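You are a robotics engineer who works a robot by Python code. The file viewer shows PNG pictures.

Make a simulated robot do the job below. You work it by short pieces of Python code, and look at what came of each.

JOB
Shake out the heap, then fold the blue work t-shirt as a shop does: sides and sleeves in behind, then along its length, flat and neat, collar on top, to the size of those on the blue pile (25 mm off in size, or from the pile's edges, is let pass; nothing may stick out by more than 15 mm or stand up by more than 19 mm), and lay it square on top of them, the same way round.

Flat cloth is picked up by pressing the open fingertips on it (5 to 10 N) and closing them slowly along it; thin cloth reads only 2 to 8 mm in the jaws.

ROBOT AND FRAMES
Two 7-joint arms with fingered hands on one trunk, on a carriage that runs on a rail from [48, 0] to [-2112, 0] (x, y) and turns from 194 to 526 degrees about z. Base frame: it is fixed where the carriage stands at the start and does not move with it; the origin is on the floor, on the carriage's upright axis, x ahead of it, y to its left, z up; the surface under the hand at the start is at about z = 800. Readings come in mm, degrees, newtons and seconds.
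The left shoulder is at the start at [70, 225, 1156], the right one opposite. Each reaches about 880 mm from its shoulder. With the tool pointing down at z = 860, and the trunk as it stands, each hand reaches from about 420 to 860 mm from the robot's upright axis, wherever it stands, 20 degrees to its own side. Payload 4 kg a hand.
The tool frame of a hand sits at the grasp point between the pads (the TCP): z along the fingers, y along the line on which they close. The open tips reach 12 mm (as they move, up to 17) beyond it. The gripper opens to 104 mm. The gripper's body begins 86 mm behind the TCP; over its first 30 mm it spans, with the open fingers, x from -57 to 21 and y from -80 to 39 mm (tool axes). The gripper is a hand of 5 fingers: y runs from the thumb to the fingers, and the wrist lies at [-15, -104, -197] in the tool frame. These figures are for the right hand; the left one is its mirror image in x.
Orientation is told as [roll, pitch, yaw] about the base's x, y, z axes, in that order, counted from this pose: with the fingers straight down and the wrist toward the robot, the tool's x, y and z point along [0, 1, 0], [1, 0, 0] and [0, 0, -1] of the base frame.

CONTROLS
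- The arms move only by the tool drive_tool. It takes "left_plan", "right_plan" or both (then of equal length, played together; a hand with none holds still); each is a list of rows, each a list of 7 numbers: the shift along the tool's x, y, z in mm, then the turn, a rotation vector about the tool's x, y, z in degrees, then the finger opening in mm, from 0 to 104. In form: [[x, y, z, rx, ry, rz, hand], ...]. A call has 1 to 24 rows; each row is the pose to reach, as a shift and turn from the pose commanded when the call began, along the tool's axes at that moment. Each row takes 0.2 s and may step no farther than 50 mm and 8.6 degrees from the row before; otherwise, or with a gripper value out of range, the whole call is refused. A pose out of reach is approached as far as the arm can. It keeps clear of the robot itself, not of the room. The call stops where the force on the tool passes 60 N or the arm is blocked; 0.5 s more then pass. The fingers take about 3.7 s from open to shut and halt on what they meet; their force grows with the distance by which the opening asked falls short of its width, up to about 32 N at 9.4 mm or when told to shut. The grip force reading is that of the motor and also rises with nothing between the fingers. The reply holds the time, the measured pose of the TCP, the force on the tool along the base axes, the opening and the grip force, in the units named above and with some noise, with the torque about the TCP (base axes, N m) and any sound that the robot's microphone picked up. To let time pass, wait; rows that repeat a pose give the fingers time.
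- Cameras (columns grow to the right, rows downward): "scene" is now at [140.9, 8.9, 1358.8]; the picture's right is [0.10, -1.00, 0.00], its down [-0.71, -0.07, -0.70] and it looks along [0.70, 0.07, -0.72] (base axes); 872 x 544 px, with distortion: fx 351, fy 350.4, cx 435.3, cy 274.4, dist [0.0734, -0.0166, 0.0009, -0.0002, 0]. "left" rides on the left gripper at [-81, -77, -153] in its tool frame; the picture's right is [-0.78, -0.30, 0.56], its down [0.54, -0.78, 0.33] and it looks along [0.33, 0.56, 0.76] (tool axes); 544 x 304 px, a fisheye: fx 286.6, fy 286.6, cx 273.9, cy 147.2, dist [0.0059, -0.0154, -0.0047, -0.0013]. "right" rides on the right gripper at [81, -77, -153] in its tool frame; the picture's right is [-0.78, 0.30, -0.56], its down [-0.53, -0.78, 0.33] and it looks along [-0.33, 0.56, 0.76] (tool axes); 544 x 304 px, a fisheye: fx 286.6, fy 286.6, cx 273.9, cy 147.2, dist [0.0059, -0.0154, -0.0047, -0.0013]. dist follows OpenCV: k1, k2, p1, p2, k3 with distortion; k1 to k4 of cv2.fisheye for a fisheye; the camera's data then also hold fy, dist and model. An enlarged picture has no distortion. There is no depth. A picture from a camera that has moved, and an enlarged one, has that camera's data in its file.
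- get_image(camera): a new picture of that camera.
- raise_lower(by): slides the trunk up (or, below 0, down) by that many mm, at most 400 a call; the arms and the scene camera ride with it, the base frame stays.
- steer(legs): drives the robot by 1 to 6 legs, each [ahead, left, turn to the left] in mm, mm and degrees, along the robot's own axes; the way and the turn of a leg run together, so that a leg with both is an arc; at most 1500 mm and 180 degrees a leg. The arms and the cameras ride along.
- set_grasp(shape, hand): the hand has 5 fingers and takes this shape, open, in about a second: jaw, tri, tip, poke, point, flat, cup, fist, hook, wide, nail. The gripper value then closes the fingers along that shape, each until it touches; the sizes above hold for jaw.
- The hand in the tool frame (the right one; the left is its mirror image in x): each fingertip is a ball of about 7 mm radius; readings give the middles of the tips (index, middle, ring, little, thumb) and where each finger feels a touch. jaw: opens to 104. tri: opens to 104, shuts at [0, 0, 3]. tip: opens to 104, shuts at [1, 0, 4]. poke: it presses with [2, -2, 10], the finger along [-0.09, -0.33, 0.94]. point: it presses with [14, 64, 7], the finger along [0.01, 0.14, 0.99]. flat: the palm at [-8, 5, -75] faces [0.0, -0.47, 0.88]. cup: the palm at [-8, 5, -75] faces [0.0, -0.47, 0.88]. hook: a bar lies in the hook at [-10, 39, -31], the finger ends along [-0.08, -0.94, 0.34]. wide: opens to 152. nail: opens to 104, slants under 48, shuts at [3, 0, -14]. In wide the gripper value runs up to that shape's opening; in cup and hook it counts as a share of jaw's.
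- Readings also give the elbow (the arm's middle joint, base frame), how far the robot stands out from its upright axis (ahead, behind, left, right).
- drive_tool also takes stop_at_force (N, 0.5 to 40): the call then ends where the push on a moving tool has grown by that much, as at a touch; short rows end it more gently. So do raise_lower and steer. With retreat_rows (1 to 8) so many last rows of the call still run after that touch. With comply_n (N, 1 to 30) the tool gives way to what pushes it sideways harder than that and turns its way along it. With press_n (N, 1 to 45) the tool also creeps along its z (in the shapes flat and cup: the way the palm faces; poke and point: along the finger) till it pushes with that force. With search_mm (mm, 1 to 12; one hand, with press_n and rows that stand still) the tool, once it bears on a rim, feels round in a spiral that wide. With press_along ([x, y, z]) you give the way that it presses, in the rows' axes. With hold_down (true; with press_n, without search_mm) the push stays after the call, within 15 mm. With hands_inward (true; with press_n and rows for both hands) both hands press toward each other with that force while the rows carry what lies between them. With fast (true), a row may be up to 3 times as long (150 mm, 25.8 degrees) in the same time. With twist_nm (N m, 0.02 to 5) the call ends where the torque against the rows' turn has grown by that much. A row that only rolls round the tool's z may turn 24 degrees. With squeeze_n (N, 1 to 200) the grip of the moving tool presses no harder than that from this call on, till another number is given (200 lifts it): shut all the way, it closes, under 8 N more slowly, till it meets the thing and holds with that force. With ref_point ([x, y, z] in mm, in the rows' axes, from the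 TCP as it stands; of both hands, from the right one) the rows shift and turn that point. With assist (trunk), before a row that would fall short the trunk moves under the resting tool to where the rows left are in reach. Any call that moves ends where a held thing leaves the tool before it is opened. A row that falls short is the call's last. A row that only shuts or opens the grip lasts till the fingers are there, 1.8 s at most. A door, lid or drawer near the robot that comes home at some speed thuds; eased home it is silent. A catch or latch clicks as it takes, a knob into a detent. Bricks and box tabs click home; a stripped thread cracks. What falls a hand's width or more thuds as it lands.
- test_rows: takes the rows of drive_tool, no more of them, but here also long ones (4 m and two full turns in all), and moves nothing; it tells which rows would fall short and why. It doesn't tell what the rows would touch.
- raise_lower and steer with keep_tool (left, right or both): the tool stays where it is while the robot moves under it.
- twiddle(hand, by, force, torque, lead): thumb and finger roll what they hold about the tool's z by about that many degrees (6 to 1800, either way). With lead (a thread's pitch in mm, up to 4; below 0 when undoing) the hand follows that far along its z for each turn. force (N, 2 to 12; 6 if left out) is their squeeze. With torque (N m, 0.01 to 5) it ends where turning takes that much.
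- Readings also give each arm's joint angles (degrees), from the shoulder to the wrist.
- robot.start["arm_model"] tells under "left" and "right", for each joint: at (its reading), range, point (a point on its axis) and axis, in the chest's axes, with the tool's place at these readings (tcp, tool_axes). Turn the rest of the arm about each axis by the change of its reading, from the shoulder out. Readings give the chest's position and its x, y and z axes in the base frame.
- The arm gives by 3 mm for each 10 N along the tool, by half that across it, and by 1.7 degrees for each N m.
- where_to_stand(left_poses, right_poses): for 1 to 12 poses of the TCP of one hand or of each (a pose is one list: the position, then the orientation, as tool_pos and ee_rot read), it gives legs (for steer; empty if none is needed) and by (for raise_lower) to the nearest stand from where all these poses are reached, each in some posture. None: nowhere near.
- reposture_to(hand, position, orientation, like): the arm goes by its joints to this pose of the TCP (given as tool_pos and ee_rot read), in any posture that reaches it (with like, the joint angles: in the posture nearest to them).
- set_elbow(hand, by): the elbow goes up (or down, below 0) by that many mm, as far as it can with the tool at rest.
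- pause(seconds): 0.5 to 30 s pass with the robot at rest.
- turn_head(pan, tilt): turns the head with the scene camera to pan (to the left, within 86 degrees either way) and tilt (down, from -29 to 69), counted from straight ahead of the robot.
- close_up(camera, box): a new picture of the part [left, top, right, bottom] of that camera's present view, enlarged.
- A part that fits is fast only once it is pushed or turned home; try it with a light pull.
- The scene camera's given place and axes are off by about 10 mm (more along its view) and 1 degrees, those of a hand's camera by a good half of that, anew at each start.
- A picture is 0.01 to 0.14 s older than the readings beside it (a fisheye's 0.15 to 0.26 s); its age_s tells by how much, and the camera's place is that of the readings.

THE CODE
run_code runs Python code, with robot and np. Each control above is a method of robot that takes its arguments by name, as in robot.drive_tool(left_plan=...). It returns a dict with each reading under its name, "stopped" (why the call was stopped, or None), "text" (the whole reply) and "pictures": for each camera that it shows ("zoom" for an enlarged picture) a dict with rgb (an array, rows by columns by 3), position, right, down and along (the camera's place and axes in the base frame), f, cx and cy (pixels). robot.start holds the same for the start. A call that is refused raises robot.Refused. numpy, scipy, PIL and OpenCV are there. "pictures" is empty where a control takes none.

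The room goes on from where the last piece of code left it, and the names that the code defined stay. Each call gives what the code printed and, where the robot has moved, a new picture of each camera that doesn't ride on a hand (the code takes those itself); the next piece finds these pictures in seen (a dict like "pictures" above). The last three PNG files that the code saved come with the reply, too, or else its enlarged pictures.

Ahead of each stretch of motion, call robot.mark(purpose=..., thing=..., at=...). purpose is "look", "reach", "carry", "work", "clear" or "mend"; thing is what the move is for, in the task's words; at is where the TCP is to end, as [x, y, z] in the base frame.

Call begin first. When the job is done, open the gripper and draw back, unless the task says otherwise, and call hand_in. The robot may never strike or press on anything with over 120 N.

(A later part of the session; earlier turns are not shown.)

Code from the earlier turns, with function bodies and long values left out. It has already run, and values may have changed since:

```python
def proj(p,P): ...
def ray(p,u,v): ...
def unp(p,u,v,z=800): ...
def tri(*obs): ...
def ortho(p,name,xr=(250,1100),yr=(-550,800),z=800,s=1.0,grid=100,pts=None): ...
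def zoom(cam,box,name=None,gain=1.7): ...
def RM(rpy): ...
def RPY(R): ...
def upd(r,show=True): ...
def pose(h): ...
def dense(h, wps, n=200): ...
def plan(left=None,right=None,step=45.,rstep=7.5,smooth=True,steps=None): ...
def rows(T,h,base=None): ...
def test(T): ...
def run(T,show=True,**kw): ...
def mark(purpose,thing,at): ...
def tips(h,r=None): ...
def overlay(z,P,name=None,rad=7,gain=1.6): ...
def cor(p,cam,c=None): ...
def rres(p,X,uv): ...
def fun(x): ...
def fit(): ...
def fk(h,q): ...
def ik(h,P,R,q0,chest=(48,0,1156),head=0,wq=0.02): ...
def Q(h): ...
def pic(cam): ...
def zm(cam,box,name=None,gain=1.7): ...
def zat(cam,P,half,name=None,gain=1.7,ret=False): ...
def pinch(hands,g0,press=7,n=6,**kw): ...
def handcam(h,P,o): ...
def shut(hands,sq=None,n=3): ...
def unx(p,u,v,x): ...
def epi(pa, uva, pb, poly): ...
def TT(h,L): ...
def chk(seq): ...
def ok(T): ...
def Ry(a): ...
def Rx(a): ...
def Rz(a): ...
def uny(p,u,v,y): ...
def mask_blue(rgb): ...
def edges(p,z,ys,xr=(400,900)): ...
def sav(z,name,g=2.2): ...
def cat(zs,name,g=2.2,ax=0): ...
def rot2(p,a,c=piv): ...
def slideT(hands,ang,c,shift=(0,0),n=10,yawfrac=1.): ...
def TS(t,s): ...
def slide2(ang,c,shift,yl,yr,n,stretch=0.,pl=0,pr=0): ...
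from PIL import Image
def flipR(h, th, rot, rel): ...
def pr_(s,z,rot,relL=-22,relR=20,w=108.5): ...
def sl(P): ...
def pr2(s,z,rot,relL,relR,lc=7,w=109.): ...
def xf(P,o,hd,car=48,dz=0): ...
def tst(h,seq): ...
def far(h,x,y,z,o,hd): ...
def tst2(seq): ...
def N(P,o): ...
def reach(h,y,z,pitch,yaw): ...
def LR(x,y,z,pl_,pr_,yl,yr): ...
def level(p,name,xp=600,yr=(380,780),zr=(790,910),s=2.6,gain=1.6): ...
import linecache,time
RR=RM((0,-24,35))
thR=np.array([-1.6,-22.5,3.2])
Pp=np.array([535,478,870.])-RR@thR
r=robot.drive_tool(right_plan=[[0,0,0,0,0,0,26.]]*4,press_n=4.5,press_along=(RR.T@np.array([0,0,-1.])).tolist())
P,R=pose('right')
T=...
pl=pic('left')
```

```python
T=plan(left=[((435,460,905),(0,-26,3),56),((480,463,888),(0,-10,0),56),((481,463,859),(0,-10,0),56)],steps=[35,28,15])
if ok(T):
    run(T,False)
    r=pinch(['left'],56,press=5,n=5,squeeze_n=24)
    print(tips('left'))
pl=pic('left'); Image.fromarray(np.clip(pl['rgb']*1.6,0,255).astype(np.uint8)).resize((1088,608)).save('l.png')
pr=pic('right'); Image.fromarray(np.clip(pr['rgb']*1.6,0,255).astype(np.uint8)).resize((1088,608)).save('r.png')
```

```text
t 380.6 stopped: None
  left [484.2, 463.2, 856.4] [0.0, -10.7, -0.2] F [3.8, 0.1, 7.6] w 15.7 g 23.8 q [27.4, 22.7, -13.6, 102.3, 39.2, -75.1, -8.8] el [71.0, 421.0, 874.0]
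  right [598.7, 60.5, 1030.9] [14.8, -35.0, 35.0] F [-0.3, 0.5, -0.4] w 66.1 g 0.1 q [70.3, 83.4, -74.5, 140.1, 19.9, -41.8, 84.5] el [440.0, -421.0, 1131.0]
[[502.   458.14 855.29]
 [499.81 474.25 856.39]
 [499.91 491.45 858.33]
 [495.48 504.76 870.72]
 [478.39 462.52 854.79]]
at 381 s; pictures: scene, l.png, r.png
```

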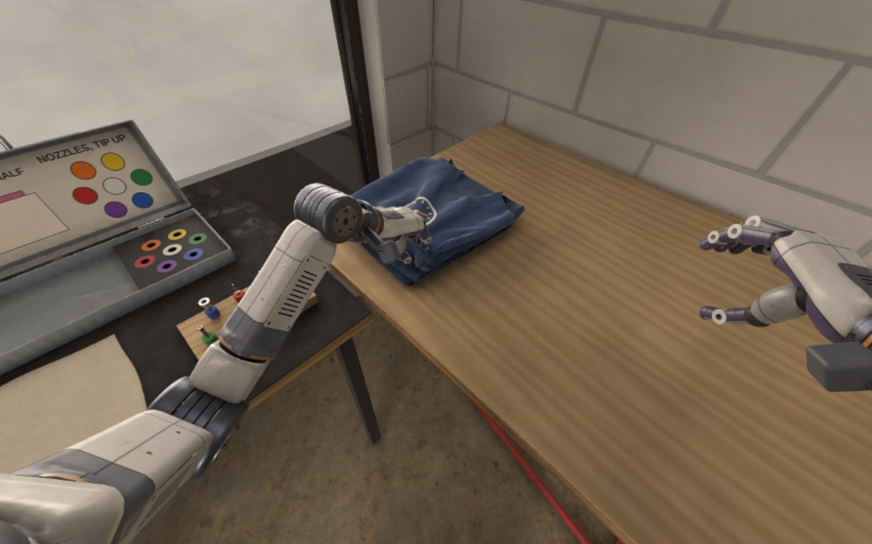

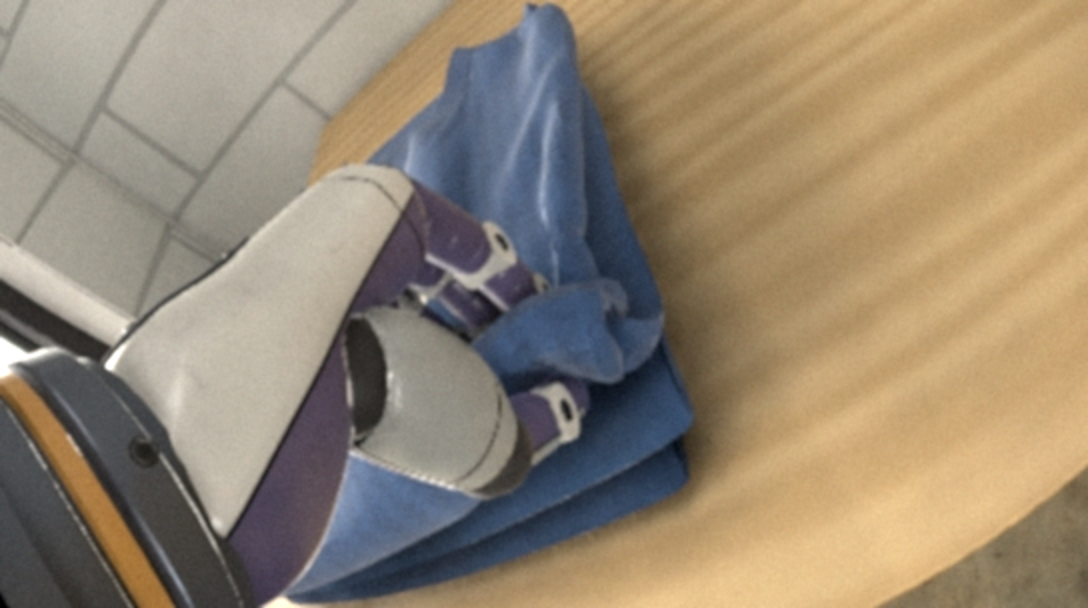

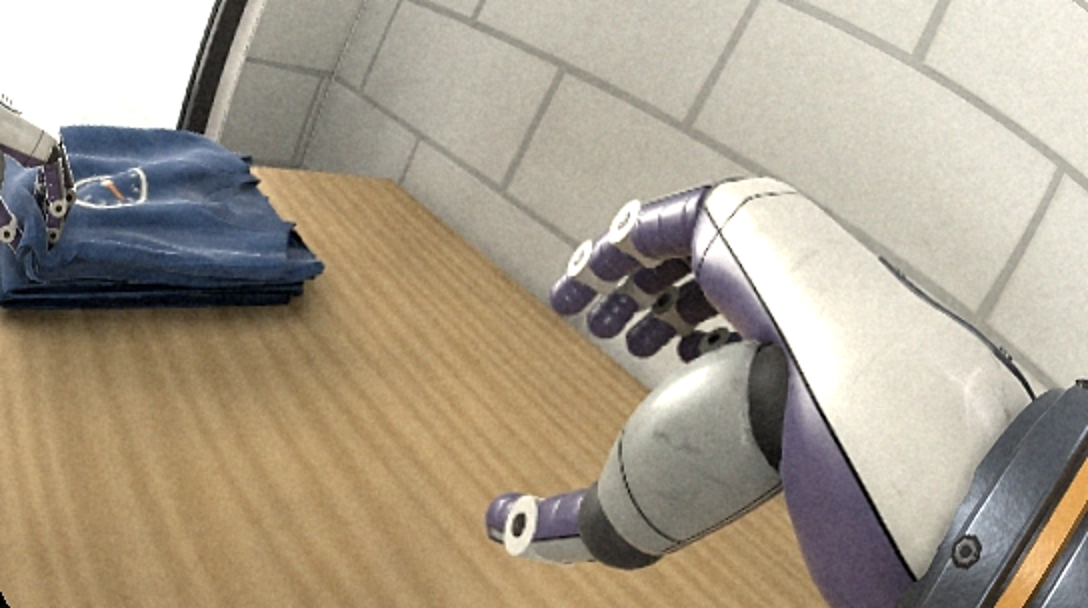

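```python
mark('mend','blue work t-shirt (lift it to refold narrower)',(640,140,1600))
T=plan(left=[((490,466,920),(0,-12,0),0),((545,500,1130),(0,-25,0),0),((500,420,1300),(0,-35,0),0)],steps=[25,42,42])
if ok(T):
    r=run(T)
    if not r['stopped']:
        r=upd(robot.raise_lower(by=300),False)
        r=upd(robot.steer(legs=[[0,0,-30]]),False); print(r['robot x, y, heading'],r['chest position'])
        r=upd(robot.turn_head(pan=0,tilt=35))
Zs=zat('scene',(630,140,1330),300,'s2.png',2.0)
```

```text
t 384.6 stopped: None
  left [504.6, 421.2, 1295.2] [-0.1, -34.1, -0.1] F [0.4, -0.1, -1.2] w 9.8 g 23.9 q [76.6, 15.1, -10.0, 100.6, 45.0, -97.9, 7.9] el [233.0, 467.0, 1090.0]
  right [599.0, 61.1, 1030.5] [14.8, -34.9, 35.0] F [0.2, 0.4, 0.1] w 66.1 g 0.1 q [70.1, 83.4, -74.6, 140.1, 19.5, -41.8, 84.7] el [440.0, -421.0, 1132.0]
[47.1, -0.7, 0.3] [48.6, 0.4, 1443.9]
t 392.6 stopped: None
  left [654.7, 134.9, 1594.2] [-0.1, -34.1, -30.3] F [0.0, -0.2, -1.4] w 9.5 g 24.3 q [76.9, 15.2, -10.0, 100.4, 45.2, -97.9, 8.0] el [443.0, 311.0, 1389.0]
  right [554.8, -224.6, 1329.7] [14.8, -34.9, 4.8] F [0.2, 0.4, 0.1] w 66.1 g 0.0 q [73.3, 83.6, -77.5, 140.1, 19.8, -41.7, 84.9] el [174.0, -561.0, 1432.0]
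at 393 s; pictures: scene, s2.png
```

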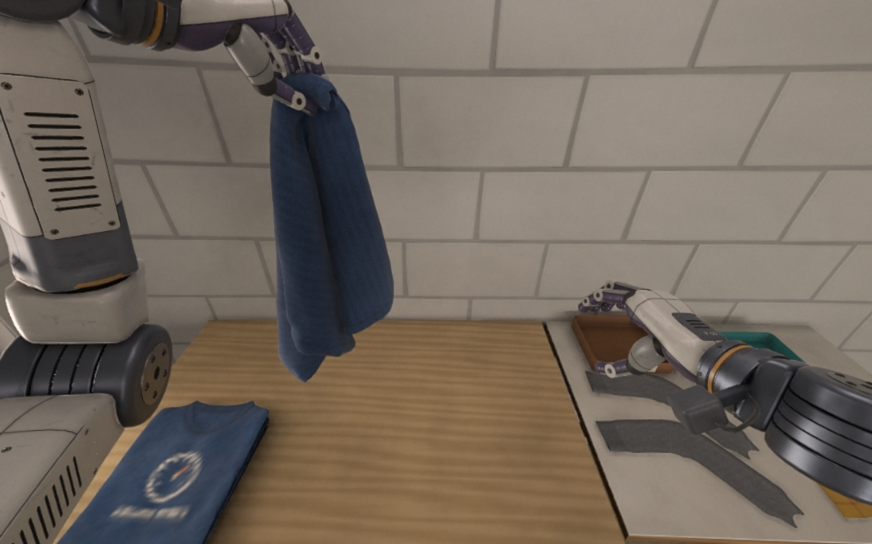

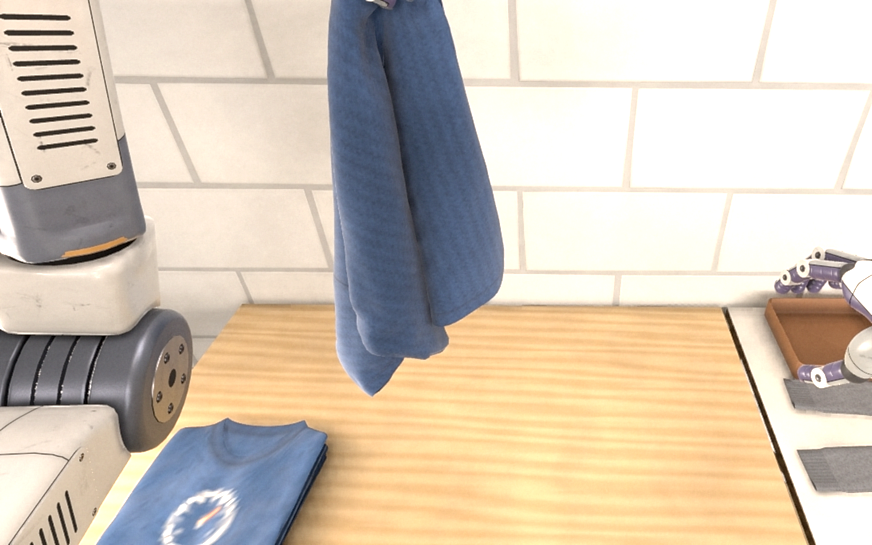

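```python
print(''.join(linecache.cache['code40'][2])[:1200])
Zs=zm('scene',[240,250,420,395],'s2.png',2.4)
pr=pic('right'); Image.fromarray(np.clip(pr['rgb']*1.6,0,255).astype(np.uint8)).resize((1088,608)).save('r.png')
```

```text
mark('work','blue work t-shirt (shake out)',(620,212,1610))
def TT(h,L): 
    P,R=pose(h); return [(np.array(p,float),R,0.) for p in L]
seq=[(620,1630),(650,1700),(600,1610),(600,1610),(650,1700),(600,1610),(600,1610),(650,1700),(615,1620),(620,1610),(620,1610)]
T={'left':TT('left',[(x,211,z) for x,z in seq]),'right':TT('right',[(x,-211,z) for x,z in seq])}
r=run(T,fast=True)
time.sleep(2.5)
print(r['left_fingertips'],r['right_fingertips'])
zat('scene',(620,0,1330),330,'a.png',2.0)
at 395 s; pictures: s2.png, r.png
```

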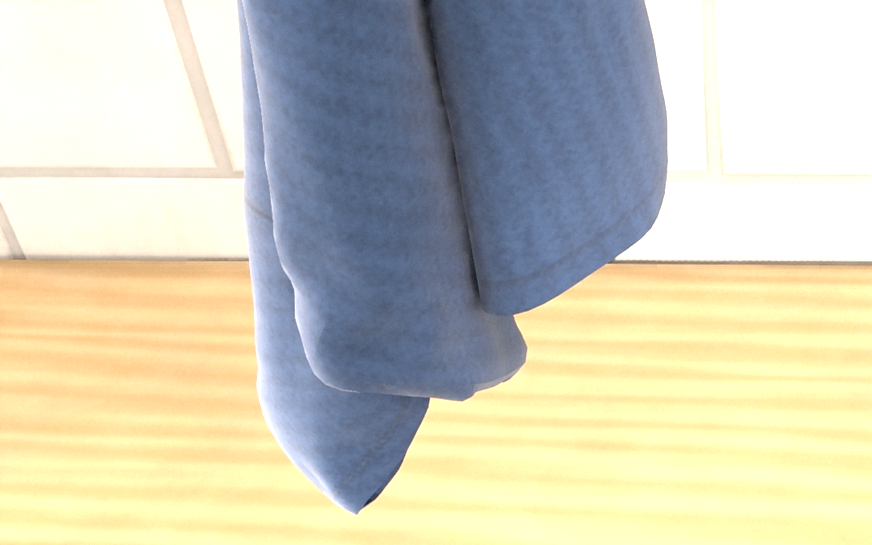

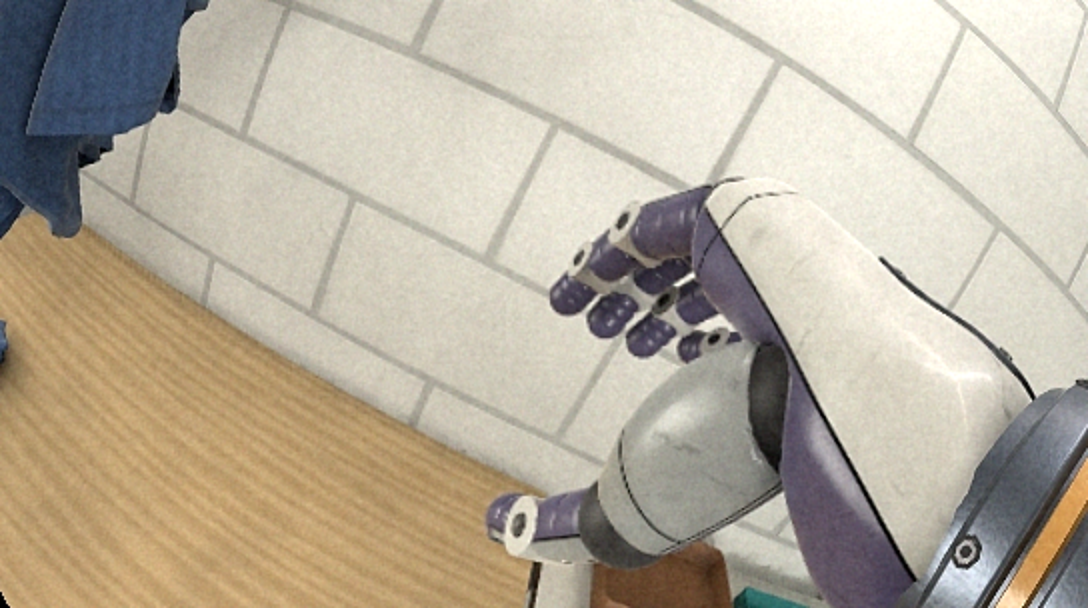

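```python
mark('mend','blue work t-shirt (shake it open)',(640,110,1620))
P,R=pose('left')
seq=[(655,130,1620),(680,120,1705),(630,110,1605),(630,110,1605),(680,110,1705),(632,110,1610),(640,110,1620),(640,110,1620)]
T={'left':[(np.array(p,float),R,0.) for p in seq]}
r=run(T,fast=True)
time.sleep(2.5)
Zs=zm('scene',[200,40,480,420],'s1.png',2.2)
Zs2=zm('scene',[240,250,440,410],'s2.png',2.4)
pr=pic('right'); Image.fromarray(np.clip(pr['rgb']*1.6,0,255).astype(np.uint8)).resize((1088,608)).save('r.png')
```

```text
t 397.2 stopped: None
  left [640.2, 110.1, 1620.0] [-0.1, -34.1, -30.4] F [0.1, -0.1, -1.0] w 9.2 g 24.1 q [82.5, 16.1, -15.6, 99.6, 47.3, -97.7, 14.0] el [446.0, 314.0, 1419.0]
  right [554.7, -224.3, 1329.8] [14.8, -34.9, 4.8] F [0.2, 0.7, 0.0] w 66.1 g 0.0 q [73.4, 83.6, -77.5, 140.1, 20.0, -41.7, 84.8] el [174.0, -561.0, 1431.0]
at 400 s; pictures: scene, s1.png, s2.png, r.png
```

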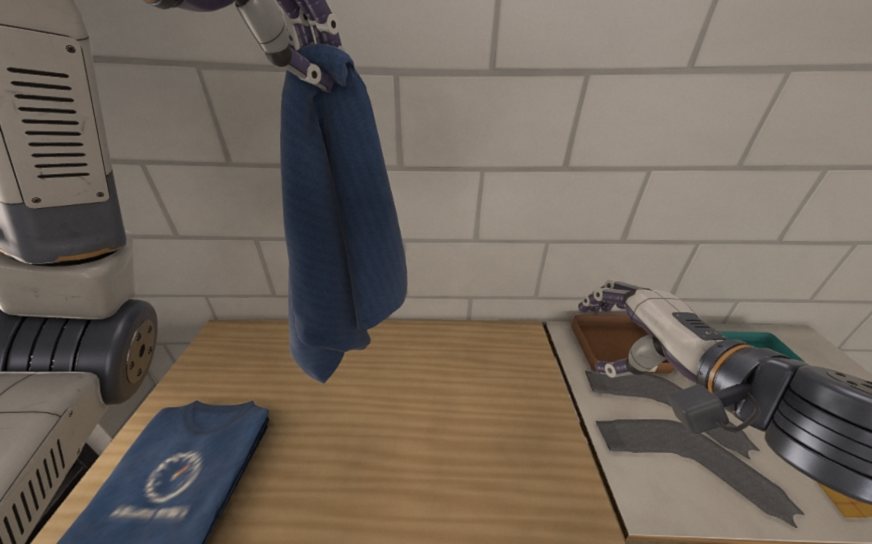

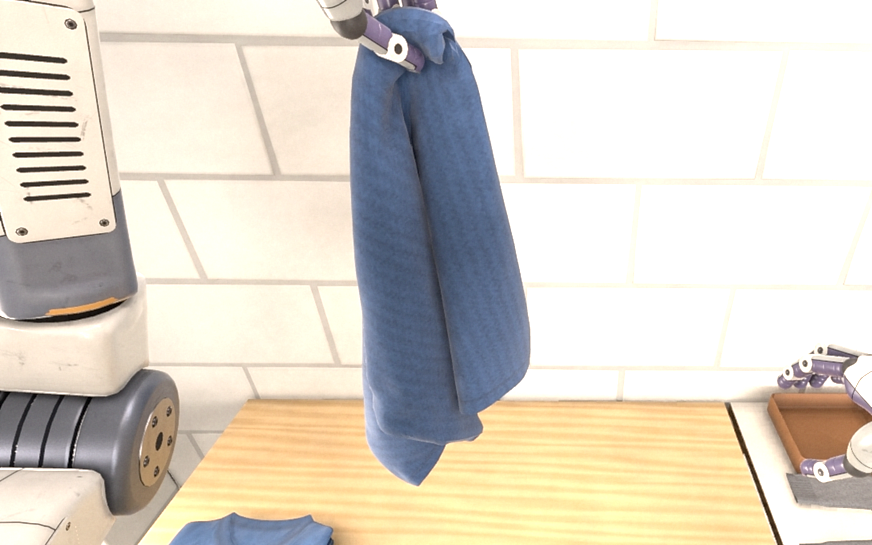

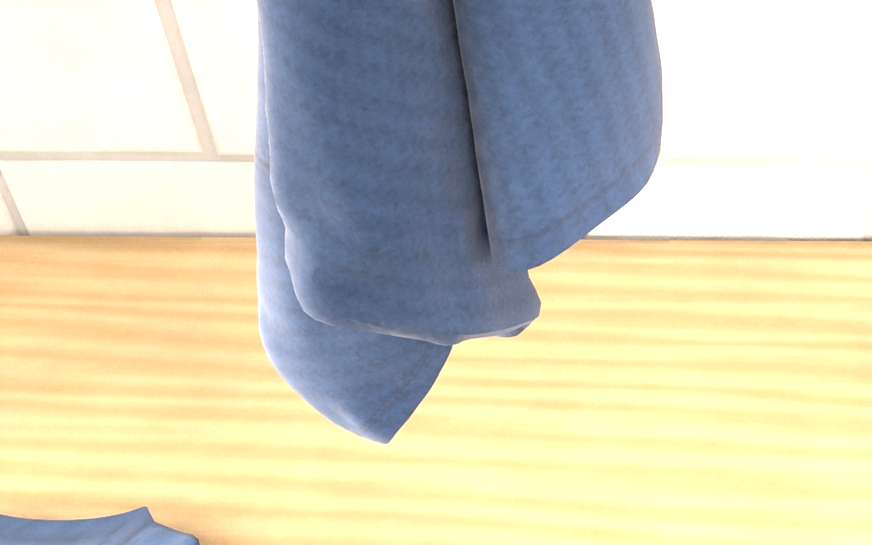

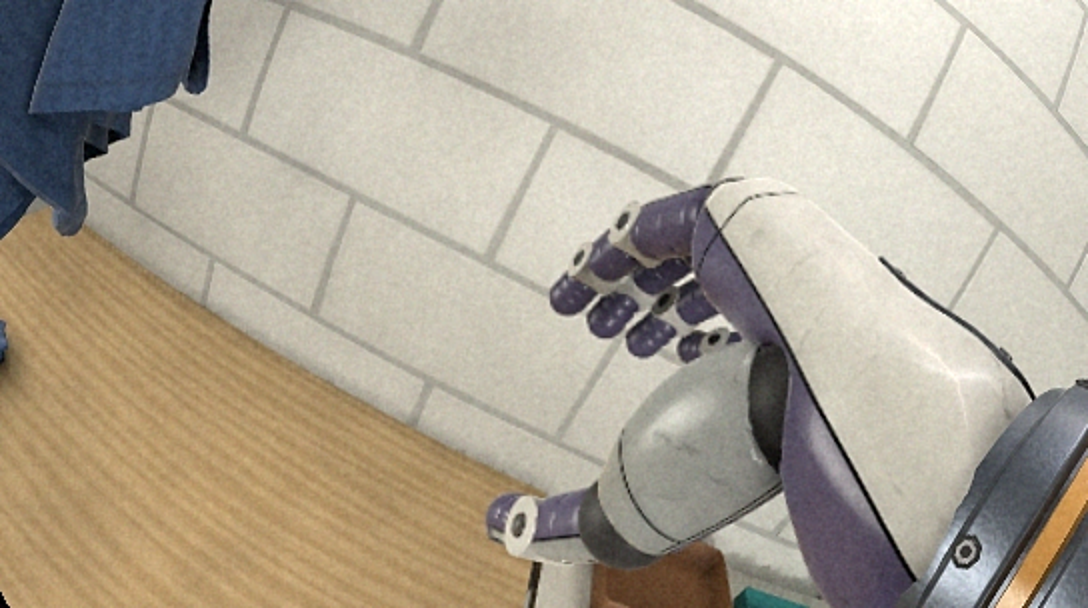

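```python
for x in (600,640,680): print(x,unx(Zs2,385,442,x).round(),unx(Zs2,265,350,x).round(),unx(Zs2,450,345,x).round())
C=unx(Zs2,385,442,640)
T=plan(right=[((580,-150,1200),(55,-12,0),66),((630,C[1]-120,C[2]+5),(92,0,-8),66)],step=42)
mark('mend','blue work t-shirt (cuff)',C+[0,0,25])
if ok(T): run(T)
Zs2=zm('scene',[240,250,440,410],'s2.png',2.4)
pr=pic('right'); Image.fromarray(np.clip(pr['rgb']*1.6,0,255).astype(np.uint8)).resize((1088,608)).save('r.png')
```

```text
600 [ 600.  173. 1179.] [ 600.  218. 1244.] [ 600.  132. 1248.]
640 [ 640.  192. 1128.] [ 640.  241. 1201.] [ 640.  146. 1205.]
680 [ 680.  210. 1077.] [ 680.  264. 1157.] [ 680.  160. 1161.]
t 403.6 stopped: None
  left [639.6, 108.5, 1620.1] [0.0, -34.1, -30.4] F [0.1, -0.4, -1.2] w 9.2 g 23.9 q [82.4, 16.1, -15.5, 99.7, 47.3, -97.7, 14.0] el [446.0, 314.0, 1419.0]
  right [629.9, 70.8, 1133.4] [92.0, 0.0, -8.0] F [0.7, 0.4, -0.9] w 66.1 g 0.1 q [23.8, 18.8, -50.2, 83.7, 14.8, 5.5, 106.3] el [261.0, -320.0, 1150.0]
at 404 s; pictures: scene, s2.png, r.png
```

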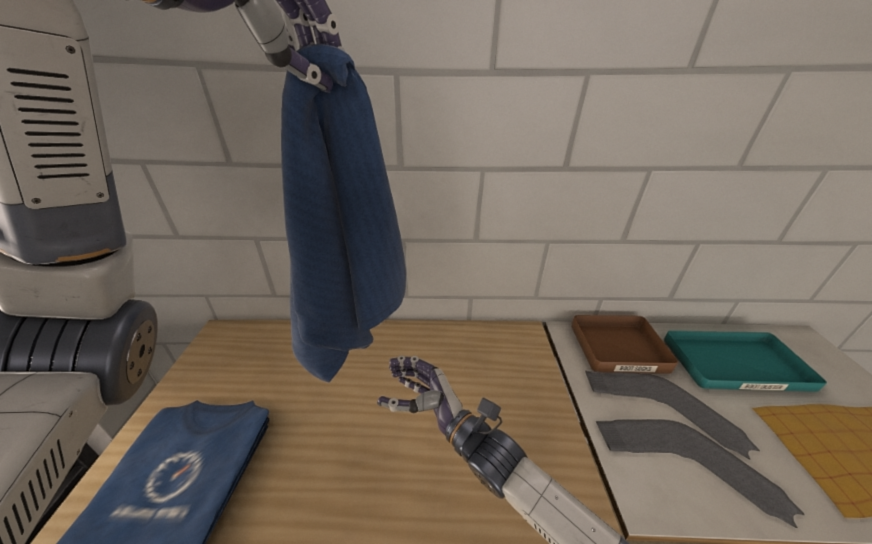

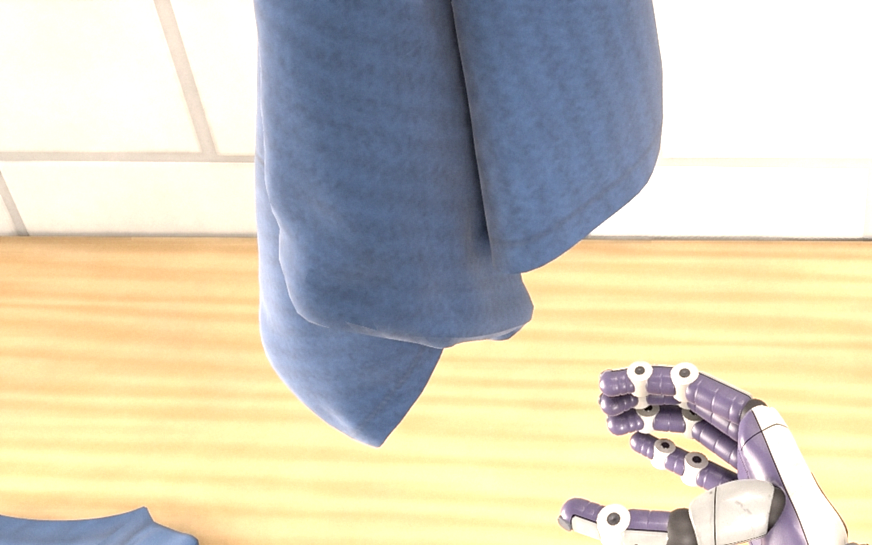

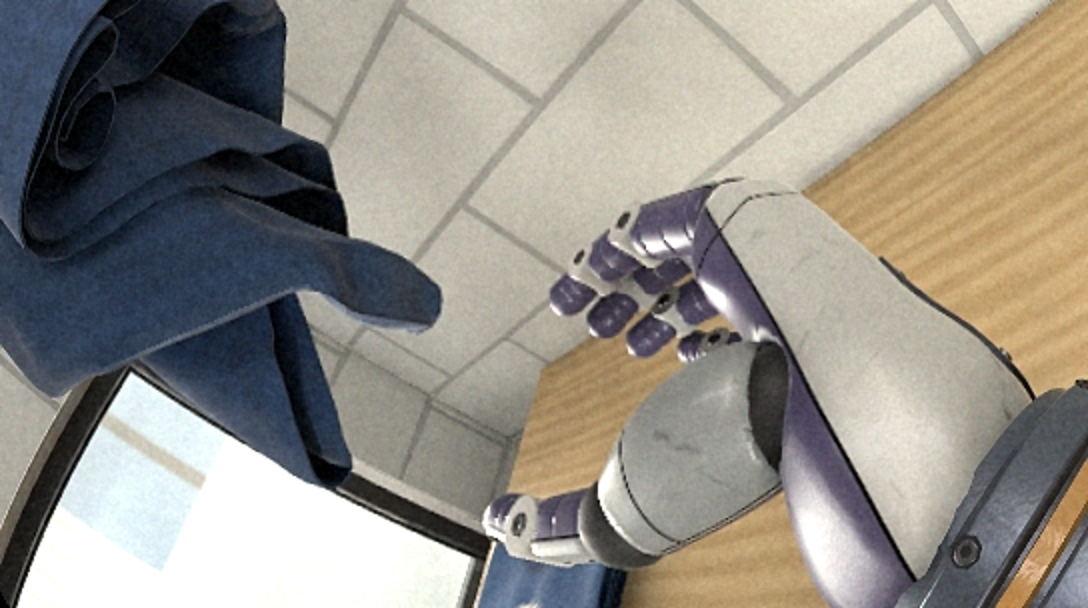

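```python
print('cuff',tri((Zs2,379,446),(pr,335/2,487/2)))
print('cuff edge',epi(Zs2,(441,350),pr,np.array([(345,470),(297,295)])/2), epi(Zs2,(410,410),pr,np.array([(345,470),(297,295)])/2))
print('left edge',epi(Zs2,(266,352),pr,np.array([(320,484),(140,360),(60,300)])/2),epi(Zs2,(320,415),pr,np.array([(320,484),(140,360),(60,300)])/2))
print('hem corner',tri((Zs2,528,322),(pr,438/2,315/2)))
zr=zm('right',[0,0,260,260],'zr.png',2.0)
```

```text
cuff (array([ 604.64,  178.31, 1168.98]), [0.5, 0.5])
cuff edge (array([ 639.,  150., 1202.]), np.float64(0.6)) (array([ 620.,  165., 1179.]), np.float64(0.5))
left edge (array([ 621.,  229., 1220.]), np.float64(0.4)) (array([ 611.,  207., 1185.]), np.float64(0.5))
hem corner (array([ 676.46,  116.96, 1173.56]), [7.5, 7.5])
at 406 s; pictures: zr.png
```

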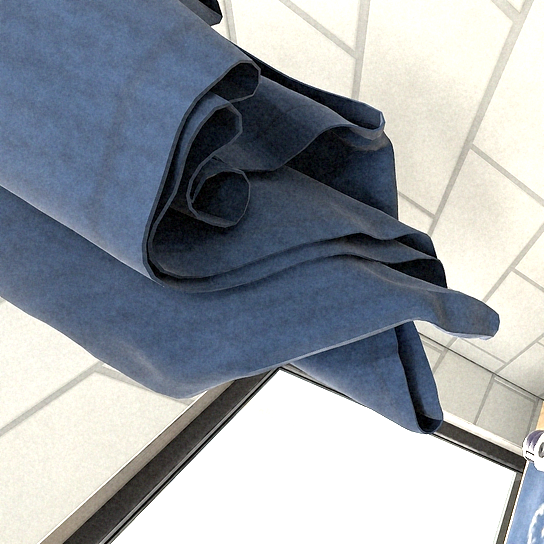

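```python
Z3=zm('scene',[335,315,395,365],'z3.png',2.6)
zr2=zm('right',[130,90,240,200],'zr.png',2.4)
```

```text
at 406 s; pictures: z3.png, zr.png
```

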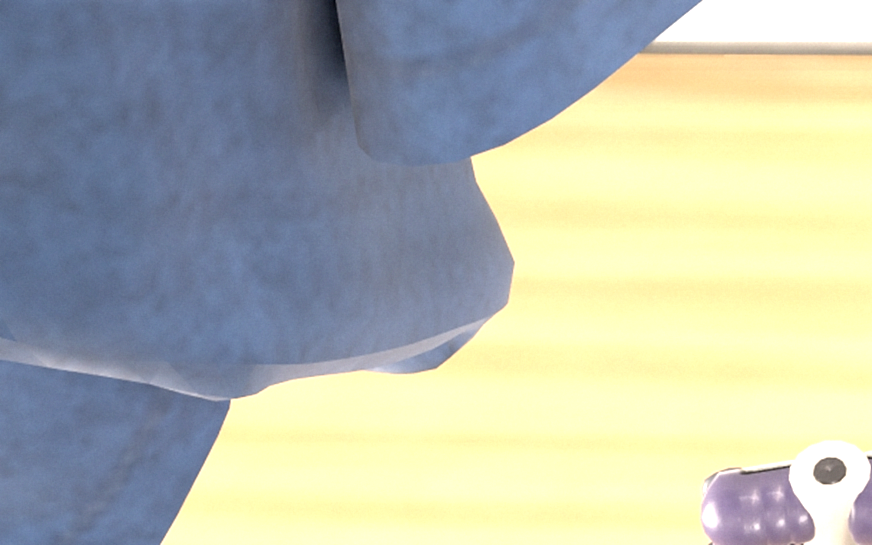

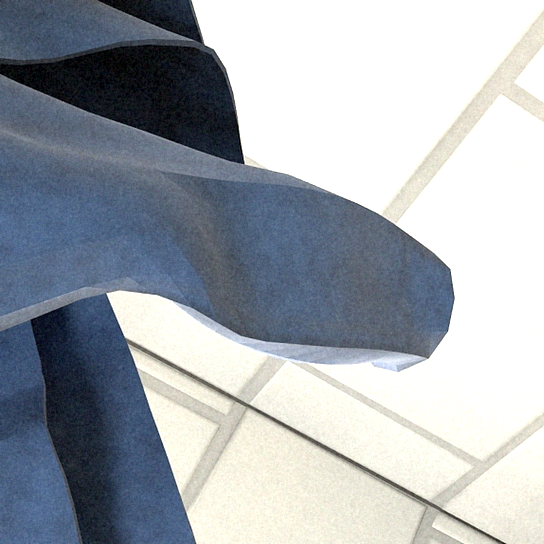

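```python
G0=pose('left')[0]
side=[(0,328),(110,292),(160,297),(230,340),(290,360),(402,370),(430,355),(450,300),(450,268),(380,215),(245,163),(100,110),(0,75)]
for uv in [(513,262),(508,303),(437,368),(370,370),(228,400),(0,358),(476,180)]:
    o,d=ray(Z3,*uv); ts=np.arange(450,900,1.); X=o+d*ts[:,None]; q=proj(zr2,X)
    pp=np.concatenate([np.linspace(side[i],side[i+1],60) for i in range(len(side)-1)])
    D=np.linalg.norm(q[:,None]-pp[None],axis=2).min(1)
    loc=[i for i in range(1,len(D)-1) if D[i]<=D[i-1] and D[i]<=D[i+1] and D[i]<15]
    print(uv,[(X[i].round().tolist(),q[i].round().tolist(),round(np.linalg.norm(X[i]-G0))) for i in loc])
print(pr['position'])
```

```text
(513, 262) [([670.0, 104.0, 1204.0], [313.0, 190.0], 417)]
(508, 303) [([675.0, 107.0, 1188.0], [396.0, 225.0], 433)]
(437, 368) [([622.0, 106.0, 1229.0], [-1.0, 328.0], 391), ([642.0, 112.0, 1208.0], [194.0, 318.0], 412), ([676.0, 121.0, 1171.0], [449.0, 306.0], 451)]
(370, 370) [([650.0, 125.0, 1199.0], [247.0, 345.0], 422), ([679.0, 133.0, 1168.0], [439.0, 333.0], 455)]
(228, 400) []
(0, 358) []
(476, 180) [([667.0, 108.0, 1225.0], [183.0, 141.0], 396)]
[ 534.6   -68.03 1208.9 ]
at 406 s; pictures: none, as the robot has not moved
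```

```python
for yaw,pit in ((65,-15),(65,-30),(50,-15),(50,-30)):
    T=plan(left=[((640,130,1635),(0,pit,yaw),0)],right=[((610,90,1110),(125,0,-25),62)],step=40,rstep=7)
    if ok(T): break
print(yaw,pit,len(T['left']))
mark('mend','blue work t-shirt (hem corner)',(625,165,1205))
if ok(T): run(T)
time.sleep(2)
Zs2=zm('scene',[240,250,440,410],'s2.png',2.4)
pr=pic('right'); Image.fromarray(np.clip(pr['rgb']*1.8,0,255).astype(np.uint8)).resize((1088,608)).save('r.png')
```

```text
65 -15 14
t 409.6 stopped: None
  left [640.6, 132.2, 1634.6] [-0.1, -14.9, 65.2] F [0.0, -0.2, -1.6] w 8.4 g 24.6 q [140.2, 0.7, -116.5, 51.7, 88.7, -115.7, 90.8] el [342.0, 211.0, 1700.0]
  right [610.1, 90.8, 1109.2] [124.8, 0.0, -25.0] F [0.8, 0.7, -0.7] w 63.6 g 0.1 q [14.0, -6.8, -36.6, 52.8, 18.7, 50.7, 96.6] el [215.0, -173.0, 1122.0]
at 412 s; pictures: scene, s2.png, r.png
```

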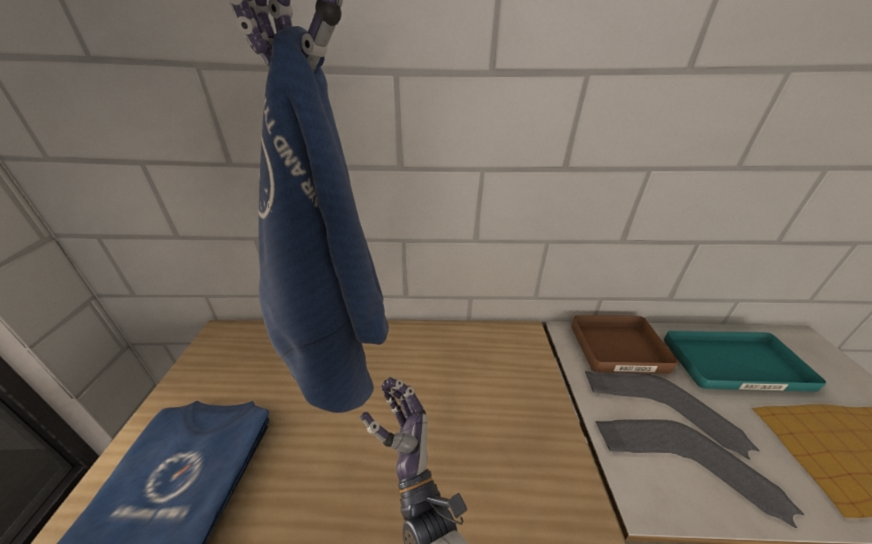

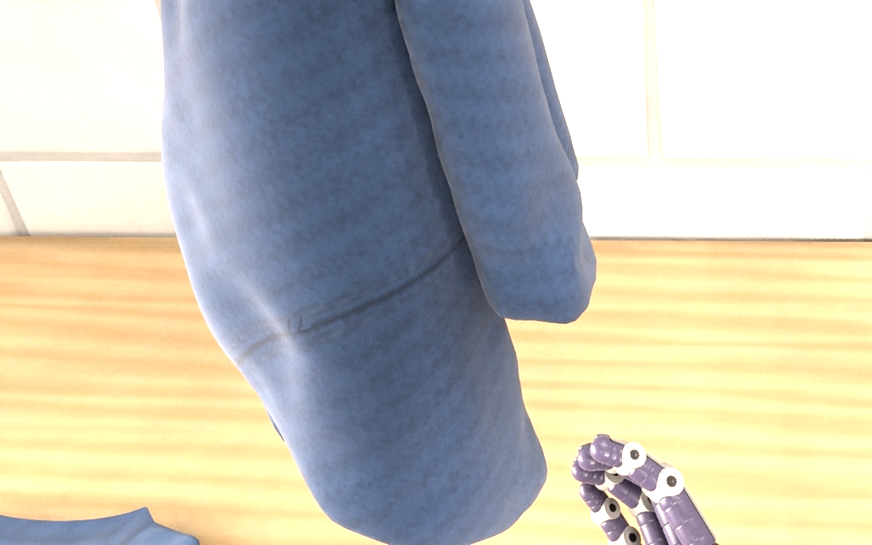

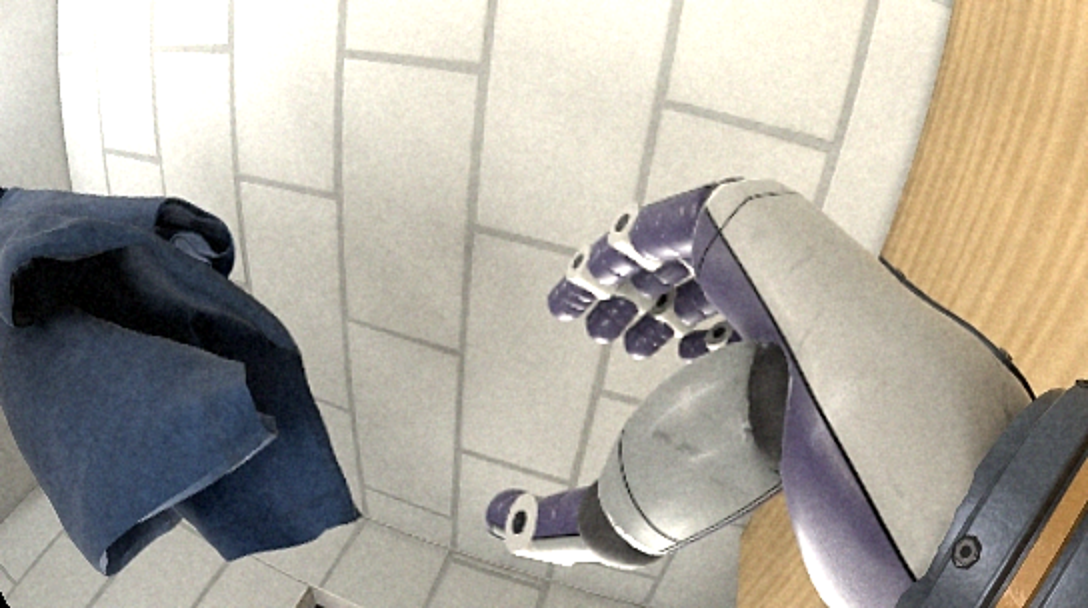

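```python
G0=pose('left')[0]
for uv in [(358,515),(230,560),(300,350)]:
    o,d=ray(pr,uv[0]/2,uv[1]/2); print(uv,[((o+d*t).round().tolist(),round(np.linalg.norm(o+d*t-G0))) for t in (200,240,280,320,360)])
print(pr['position'])
print('cuff corners',tri((Zs2,546,478),(pr,275/2,430/2)),epi(pr,(105/2,570/2),pic('scene'),[(300,390),(310,404),(340,412),(362,405),(373,390)]))
zr=zm('right',[60,150,220,304],'zr.png',2.6)
pl=pic('left'); Image.fromarray(np.clip(pl['rgb']*1.8,0,255).astype(np.uint8)).resize((1088,608)).save('l.png')
```

```text
(358, 515) [([568.0, 128.0, 1161.0], 479), ([588.0, 160.0, 1175.0], 463), ([608.0, 192.0, 1189.0], 450), ([627.0, 224.0, 1203.0], 441), ([647.0, 256.0, 1218.0], 435)]
(230, 560) [([532.0, 130.0, 1191.0], 457), ([544.0, 163.0, 1211.0], 436), ([557.0, 195.0, 1231.0], 417), ([569.0, 227.0, 1251.0], 402), ([581.0, 260.0, 1271.0], 390)]
(300, 350) [([593.0, 87.0, 1195.0], 445), ([618.0, 110.0, 1216.0], 420), ([642.0, 134.0, 1237.0], 398), ([667.0, 158.0, 1258.0], 379), ([692.0, 181.0, 1279.0], 363)]
[ 470.62  -31.53 1090.35]
cuff corners (array([ 568.34,   92.6 , 1188.15]), [5.2, 5.2]) (array([ 508.,  161., 1253.]), np.float64(0.1))
at 412 s; pictures: zr.png, l.png
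```

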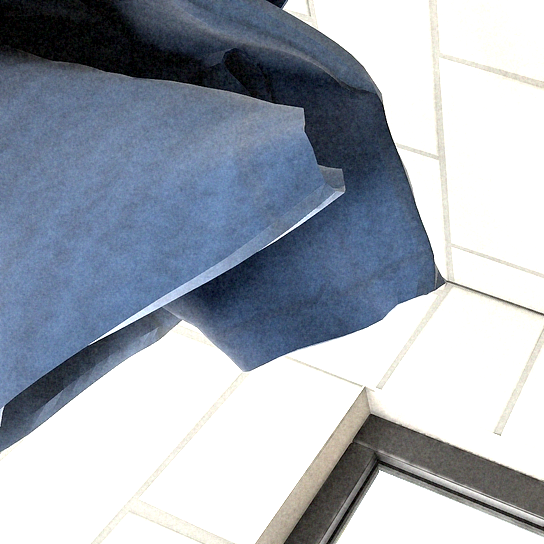

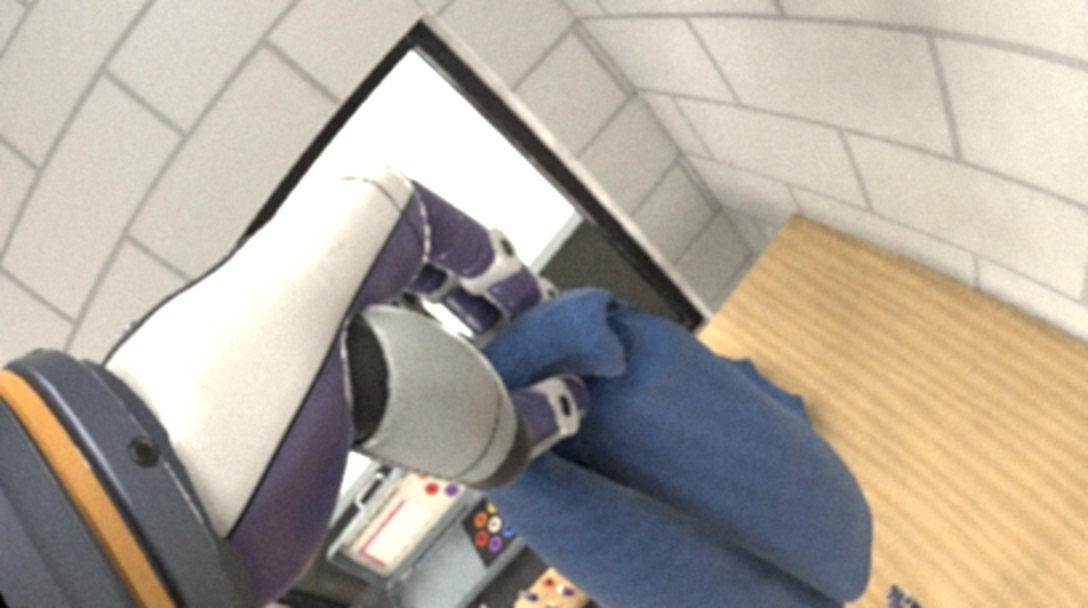

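```python
za=zm('right',[95,245,145,295],None,1); zb=zm('right',[140,225,190,275],None,1)
zc=zm('right',[125,150,185,210],None,1); zd=zm('right',[60,90,160,190],None,1)
f=lambda z,g: np.clip(255*(z['rgb']/255.*g)**0.8,0,255).astype(np.uint8)
Image.fromarray(np.concatenate([np.concatenate([f(za,2.6),f(zb,2.6)],1),np.concatenate([f(zc,3.2),f(zd,3.2)],1)],0)).save('zz.png')
```

```text
at 412 s; pictures: zz.png
```

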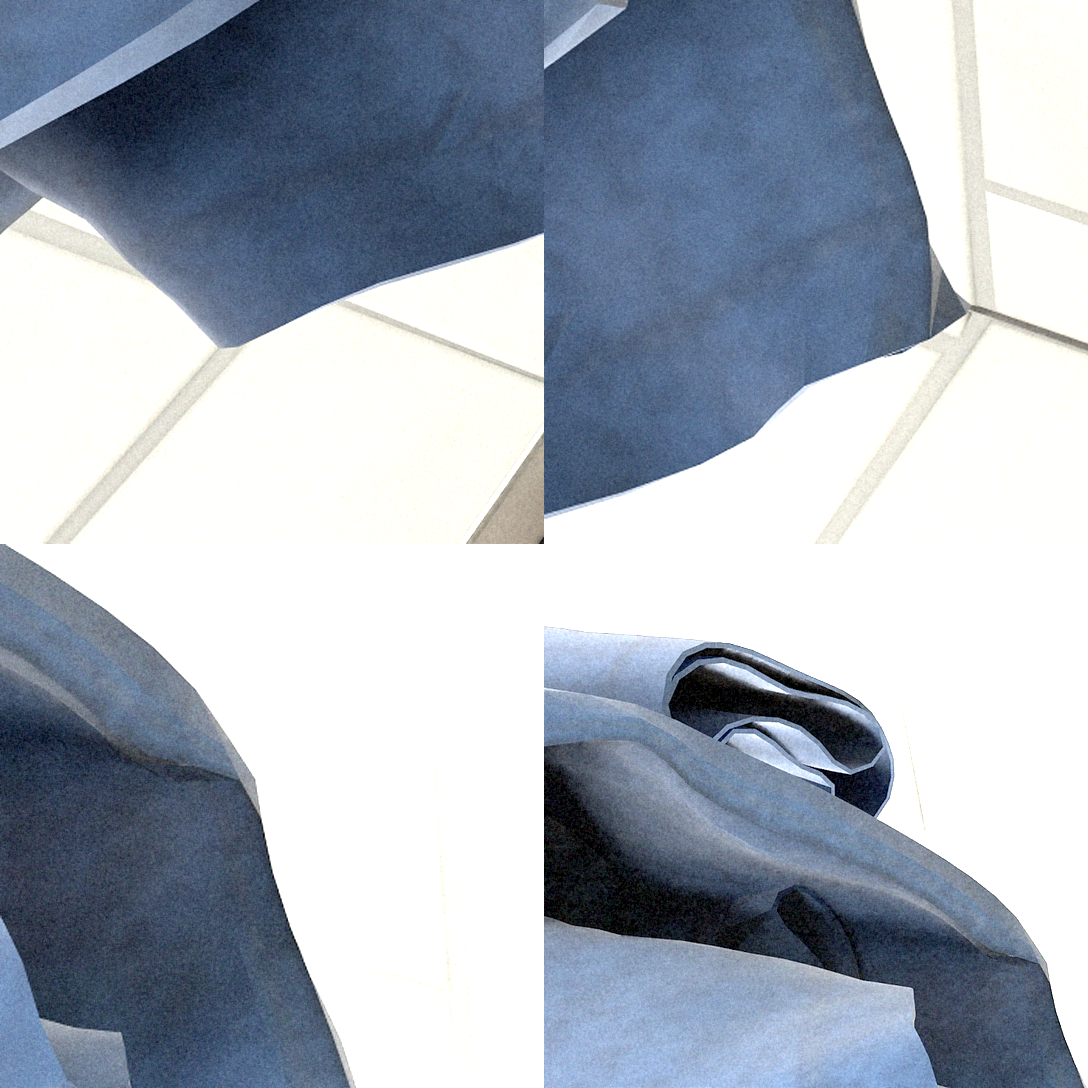

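```python
PL0,RL0=pose('left')
for sh in ([0,0,0],[0,-60,30],[10,-100,50]):
  for roll in (165,150):
    G=np.array([609,174,1221.])+sh; Rg=RM((roll,0,8)); dz=Rg[:,2]
    T=plan(left=[(PL0+sh,None,0),(PL0+sh,None,0)],right=[(G-dz*95,Rg,54),(G,Rg,54)],step=30)
    print(sh,roll,ok(T))
```

```text
right hand would fall short: row 4, 5, 6, 7, 8, 9, 10, 11 (row 4: the arm would meet the robot's body; short by 11.0 mm and 9.0 degrees; the last pose is in reach with the trunk moved by -100.0 mm; with assist the robot looks for a place from which the rows ar
[0, 0, 0] 165 False
right hand would fall short: row 5, 6, 7, 8 (row 5: the arm would meet the robot's body; short by 6.0 mm and 5.0 degrees; another posture of the arm reaches the last pose; with assist the robot looks for a place from which the rows are in reach)
[0, 0, 0] 150 False
left hand would fall short: row 7, 8, 9, 10, 11 (row 7: the arm would meet the robot's body; short by 6.0 mm and 0.0 degrees; no clear posture reaches the last pose from here; it does with the tool turned by [5.0, -14.0, -3.0] degrees about the base axes; with
[0, -60, 30] 165 False
left hand would fall short: row 6, 7, 8, 9, 10 (row 6: the arm would meet the robot's body; short by 6.0 mm and 0.0 degrees; no clear posture reaches the last pose from here; it does with the tool turned by [5.0, -14.0, -3.0] degrees about the base axes; with 
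[0, -60, 30] 150 False
left hand would fall short: row 4, 5, 6, 7, 8, 9, 10, 11 (row 4: the arm would meet the robot's body; short by 9.0 mm and 0.0 degrees; no clear posture reaches the last pose from here; it does with the tool turned by [11.0, -28.0, -5.0] degrees about the base 
[10, -100, 50] 165 False
left hand would fall short: row 4, 5, 6, 7, 8, 9, 10 (row 4: the arm would meet the robot's body; short by 20.0 mm and 0.0 degrees; no clear posture reaches the last pose from here; it does with the tool turned by [11.0, -28.0, -5.0] degrees about the base axe
[10, -100, 50] 150 False
at 412 s; pictures: scene
```

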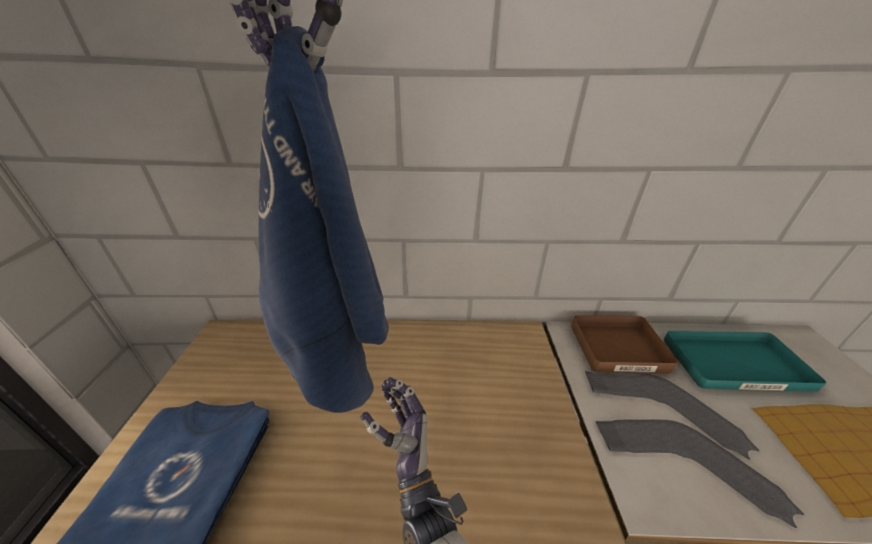

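```python
import io,contextlib
def okq(T):
    with contextlib.redirect_stdout(io.StringIO()): return ok(T)
for sh,dyaw in (([0,0,70],0),([0,-30,70],-15),([0,-60,80],-20),([0,-90,80],-25)):
  for roll in (165,152):
    G=np.r_[rot2([609,174],dyaw,PL0[:2]),1221.]+sh; Rg=RM((roll,0,15+dyaw)); dz=Rg[:,2]
    T=plan(left=[(PL0+sh,Rz(dyaw)@RL0,0),(PL0+sh,None,0)],right=[(G-dz*85,Rg,54),(G,Rg,54)],step=30)
    print(sh,roll,okq({'left':T['left']}),okq({'right':T['right']}))
```

```text
[0, 0, 70] 165 True False
[0, 0, 70] 152 True True
[0, -30, 70] 165 True False
[0, -30, 70] 152 True True
[0, -60, 80] 165 True True
[0, -60, 80] 152 True True
[0, -90, 80] 165 True True
[0, -90, 80] 152 True True
at 412 s; pictures: scene
```

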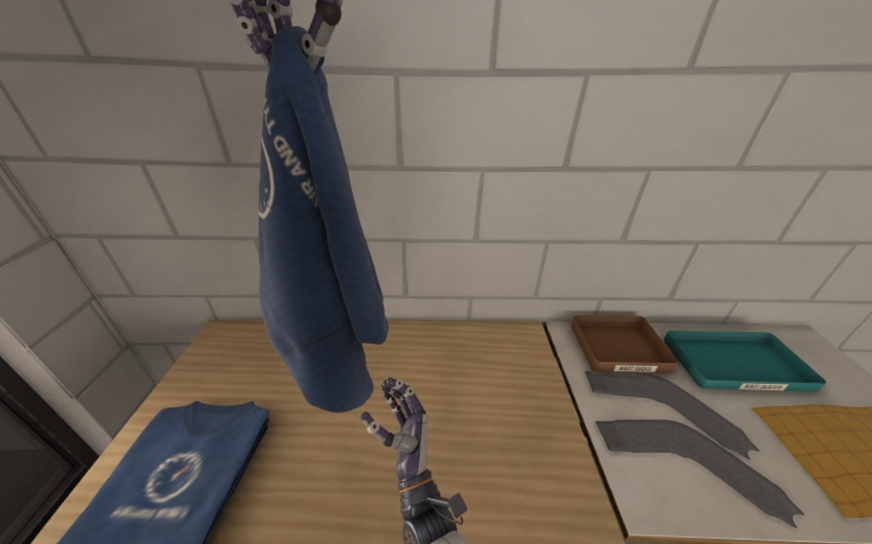

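```python
sh=np.array([0,-60,80.]); dyaw=-20
G=np.r_[rot2([609,174],dyaw,PL0[:2]),1221.]+sh; Rg=RM((160,0,-5)); dz=Rg[:,2]; print(G)
run(plan(left=[(PL0+sh,Rz(dyaw)@RL0,0)],step=22),False); time.sleep(2.8)
pa=pic('right')
T=plan(right=[(G-dz*95,Rg,54)],step=30)
if ok(T): run(T)
pb=pic('right')
Image.fromarray(np.clip(np.concatenate([pa['rgb'],pb['rgb']],0)*2.0,0,255).astype(np.uint8)).resize((1088,1216)).save('lr.png')
Zs2=zm('scene',[290,250,450,380],'s2.png',2.4)
```

```text
[ 625.2   122.29 1301.  ]
t 417.5 stopped: None
  left [640.3, 71.5, 1714.7] [0.2, -15.0, 45.1] F [0.1, -0.6, -1.3] w 8.1 g 24.0 q [140.4, -7.5, -101.5, 32.6, 77.4, -111.1, 65.6] el [334.0, 161.0, 1699.0]
  right [622.0, 89.6, 1212.6] [160.1, -0.1, -4.9] F [0.3, 0.6, -0.7] w 53.2 g 0.0 q [34.0, -9.5, -61.9, 36.9, 46.0, 77.7, 124.2] el [312.0, -152.0, 1174.0]
at 418 s; pictures: scene, lr.png, s2.png
```

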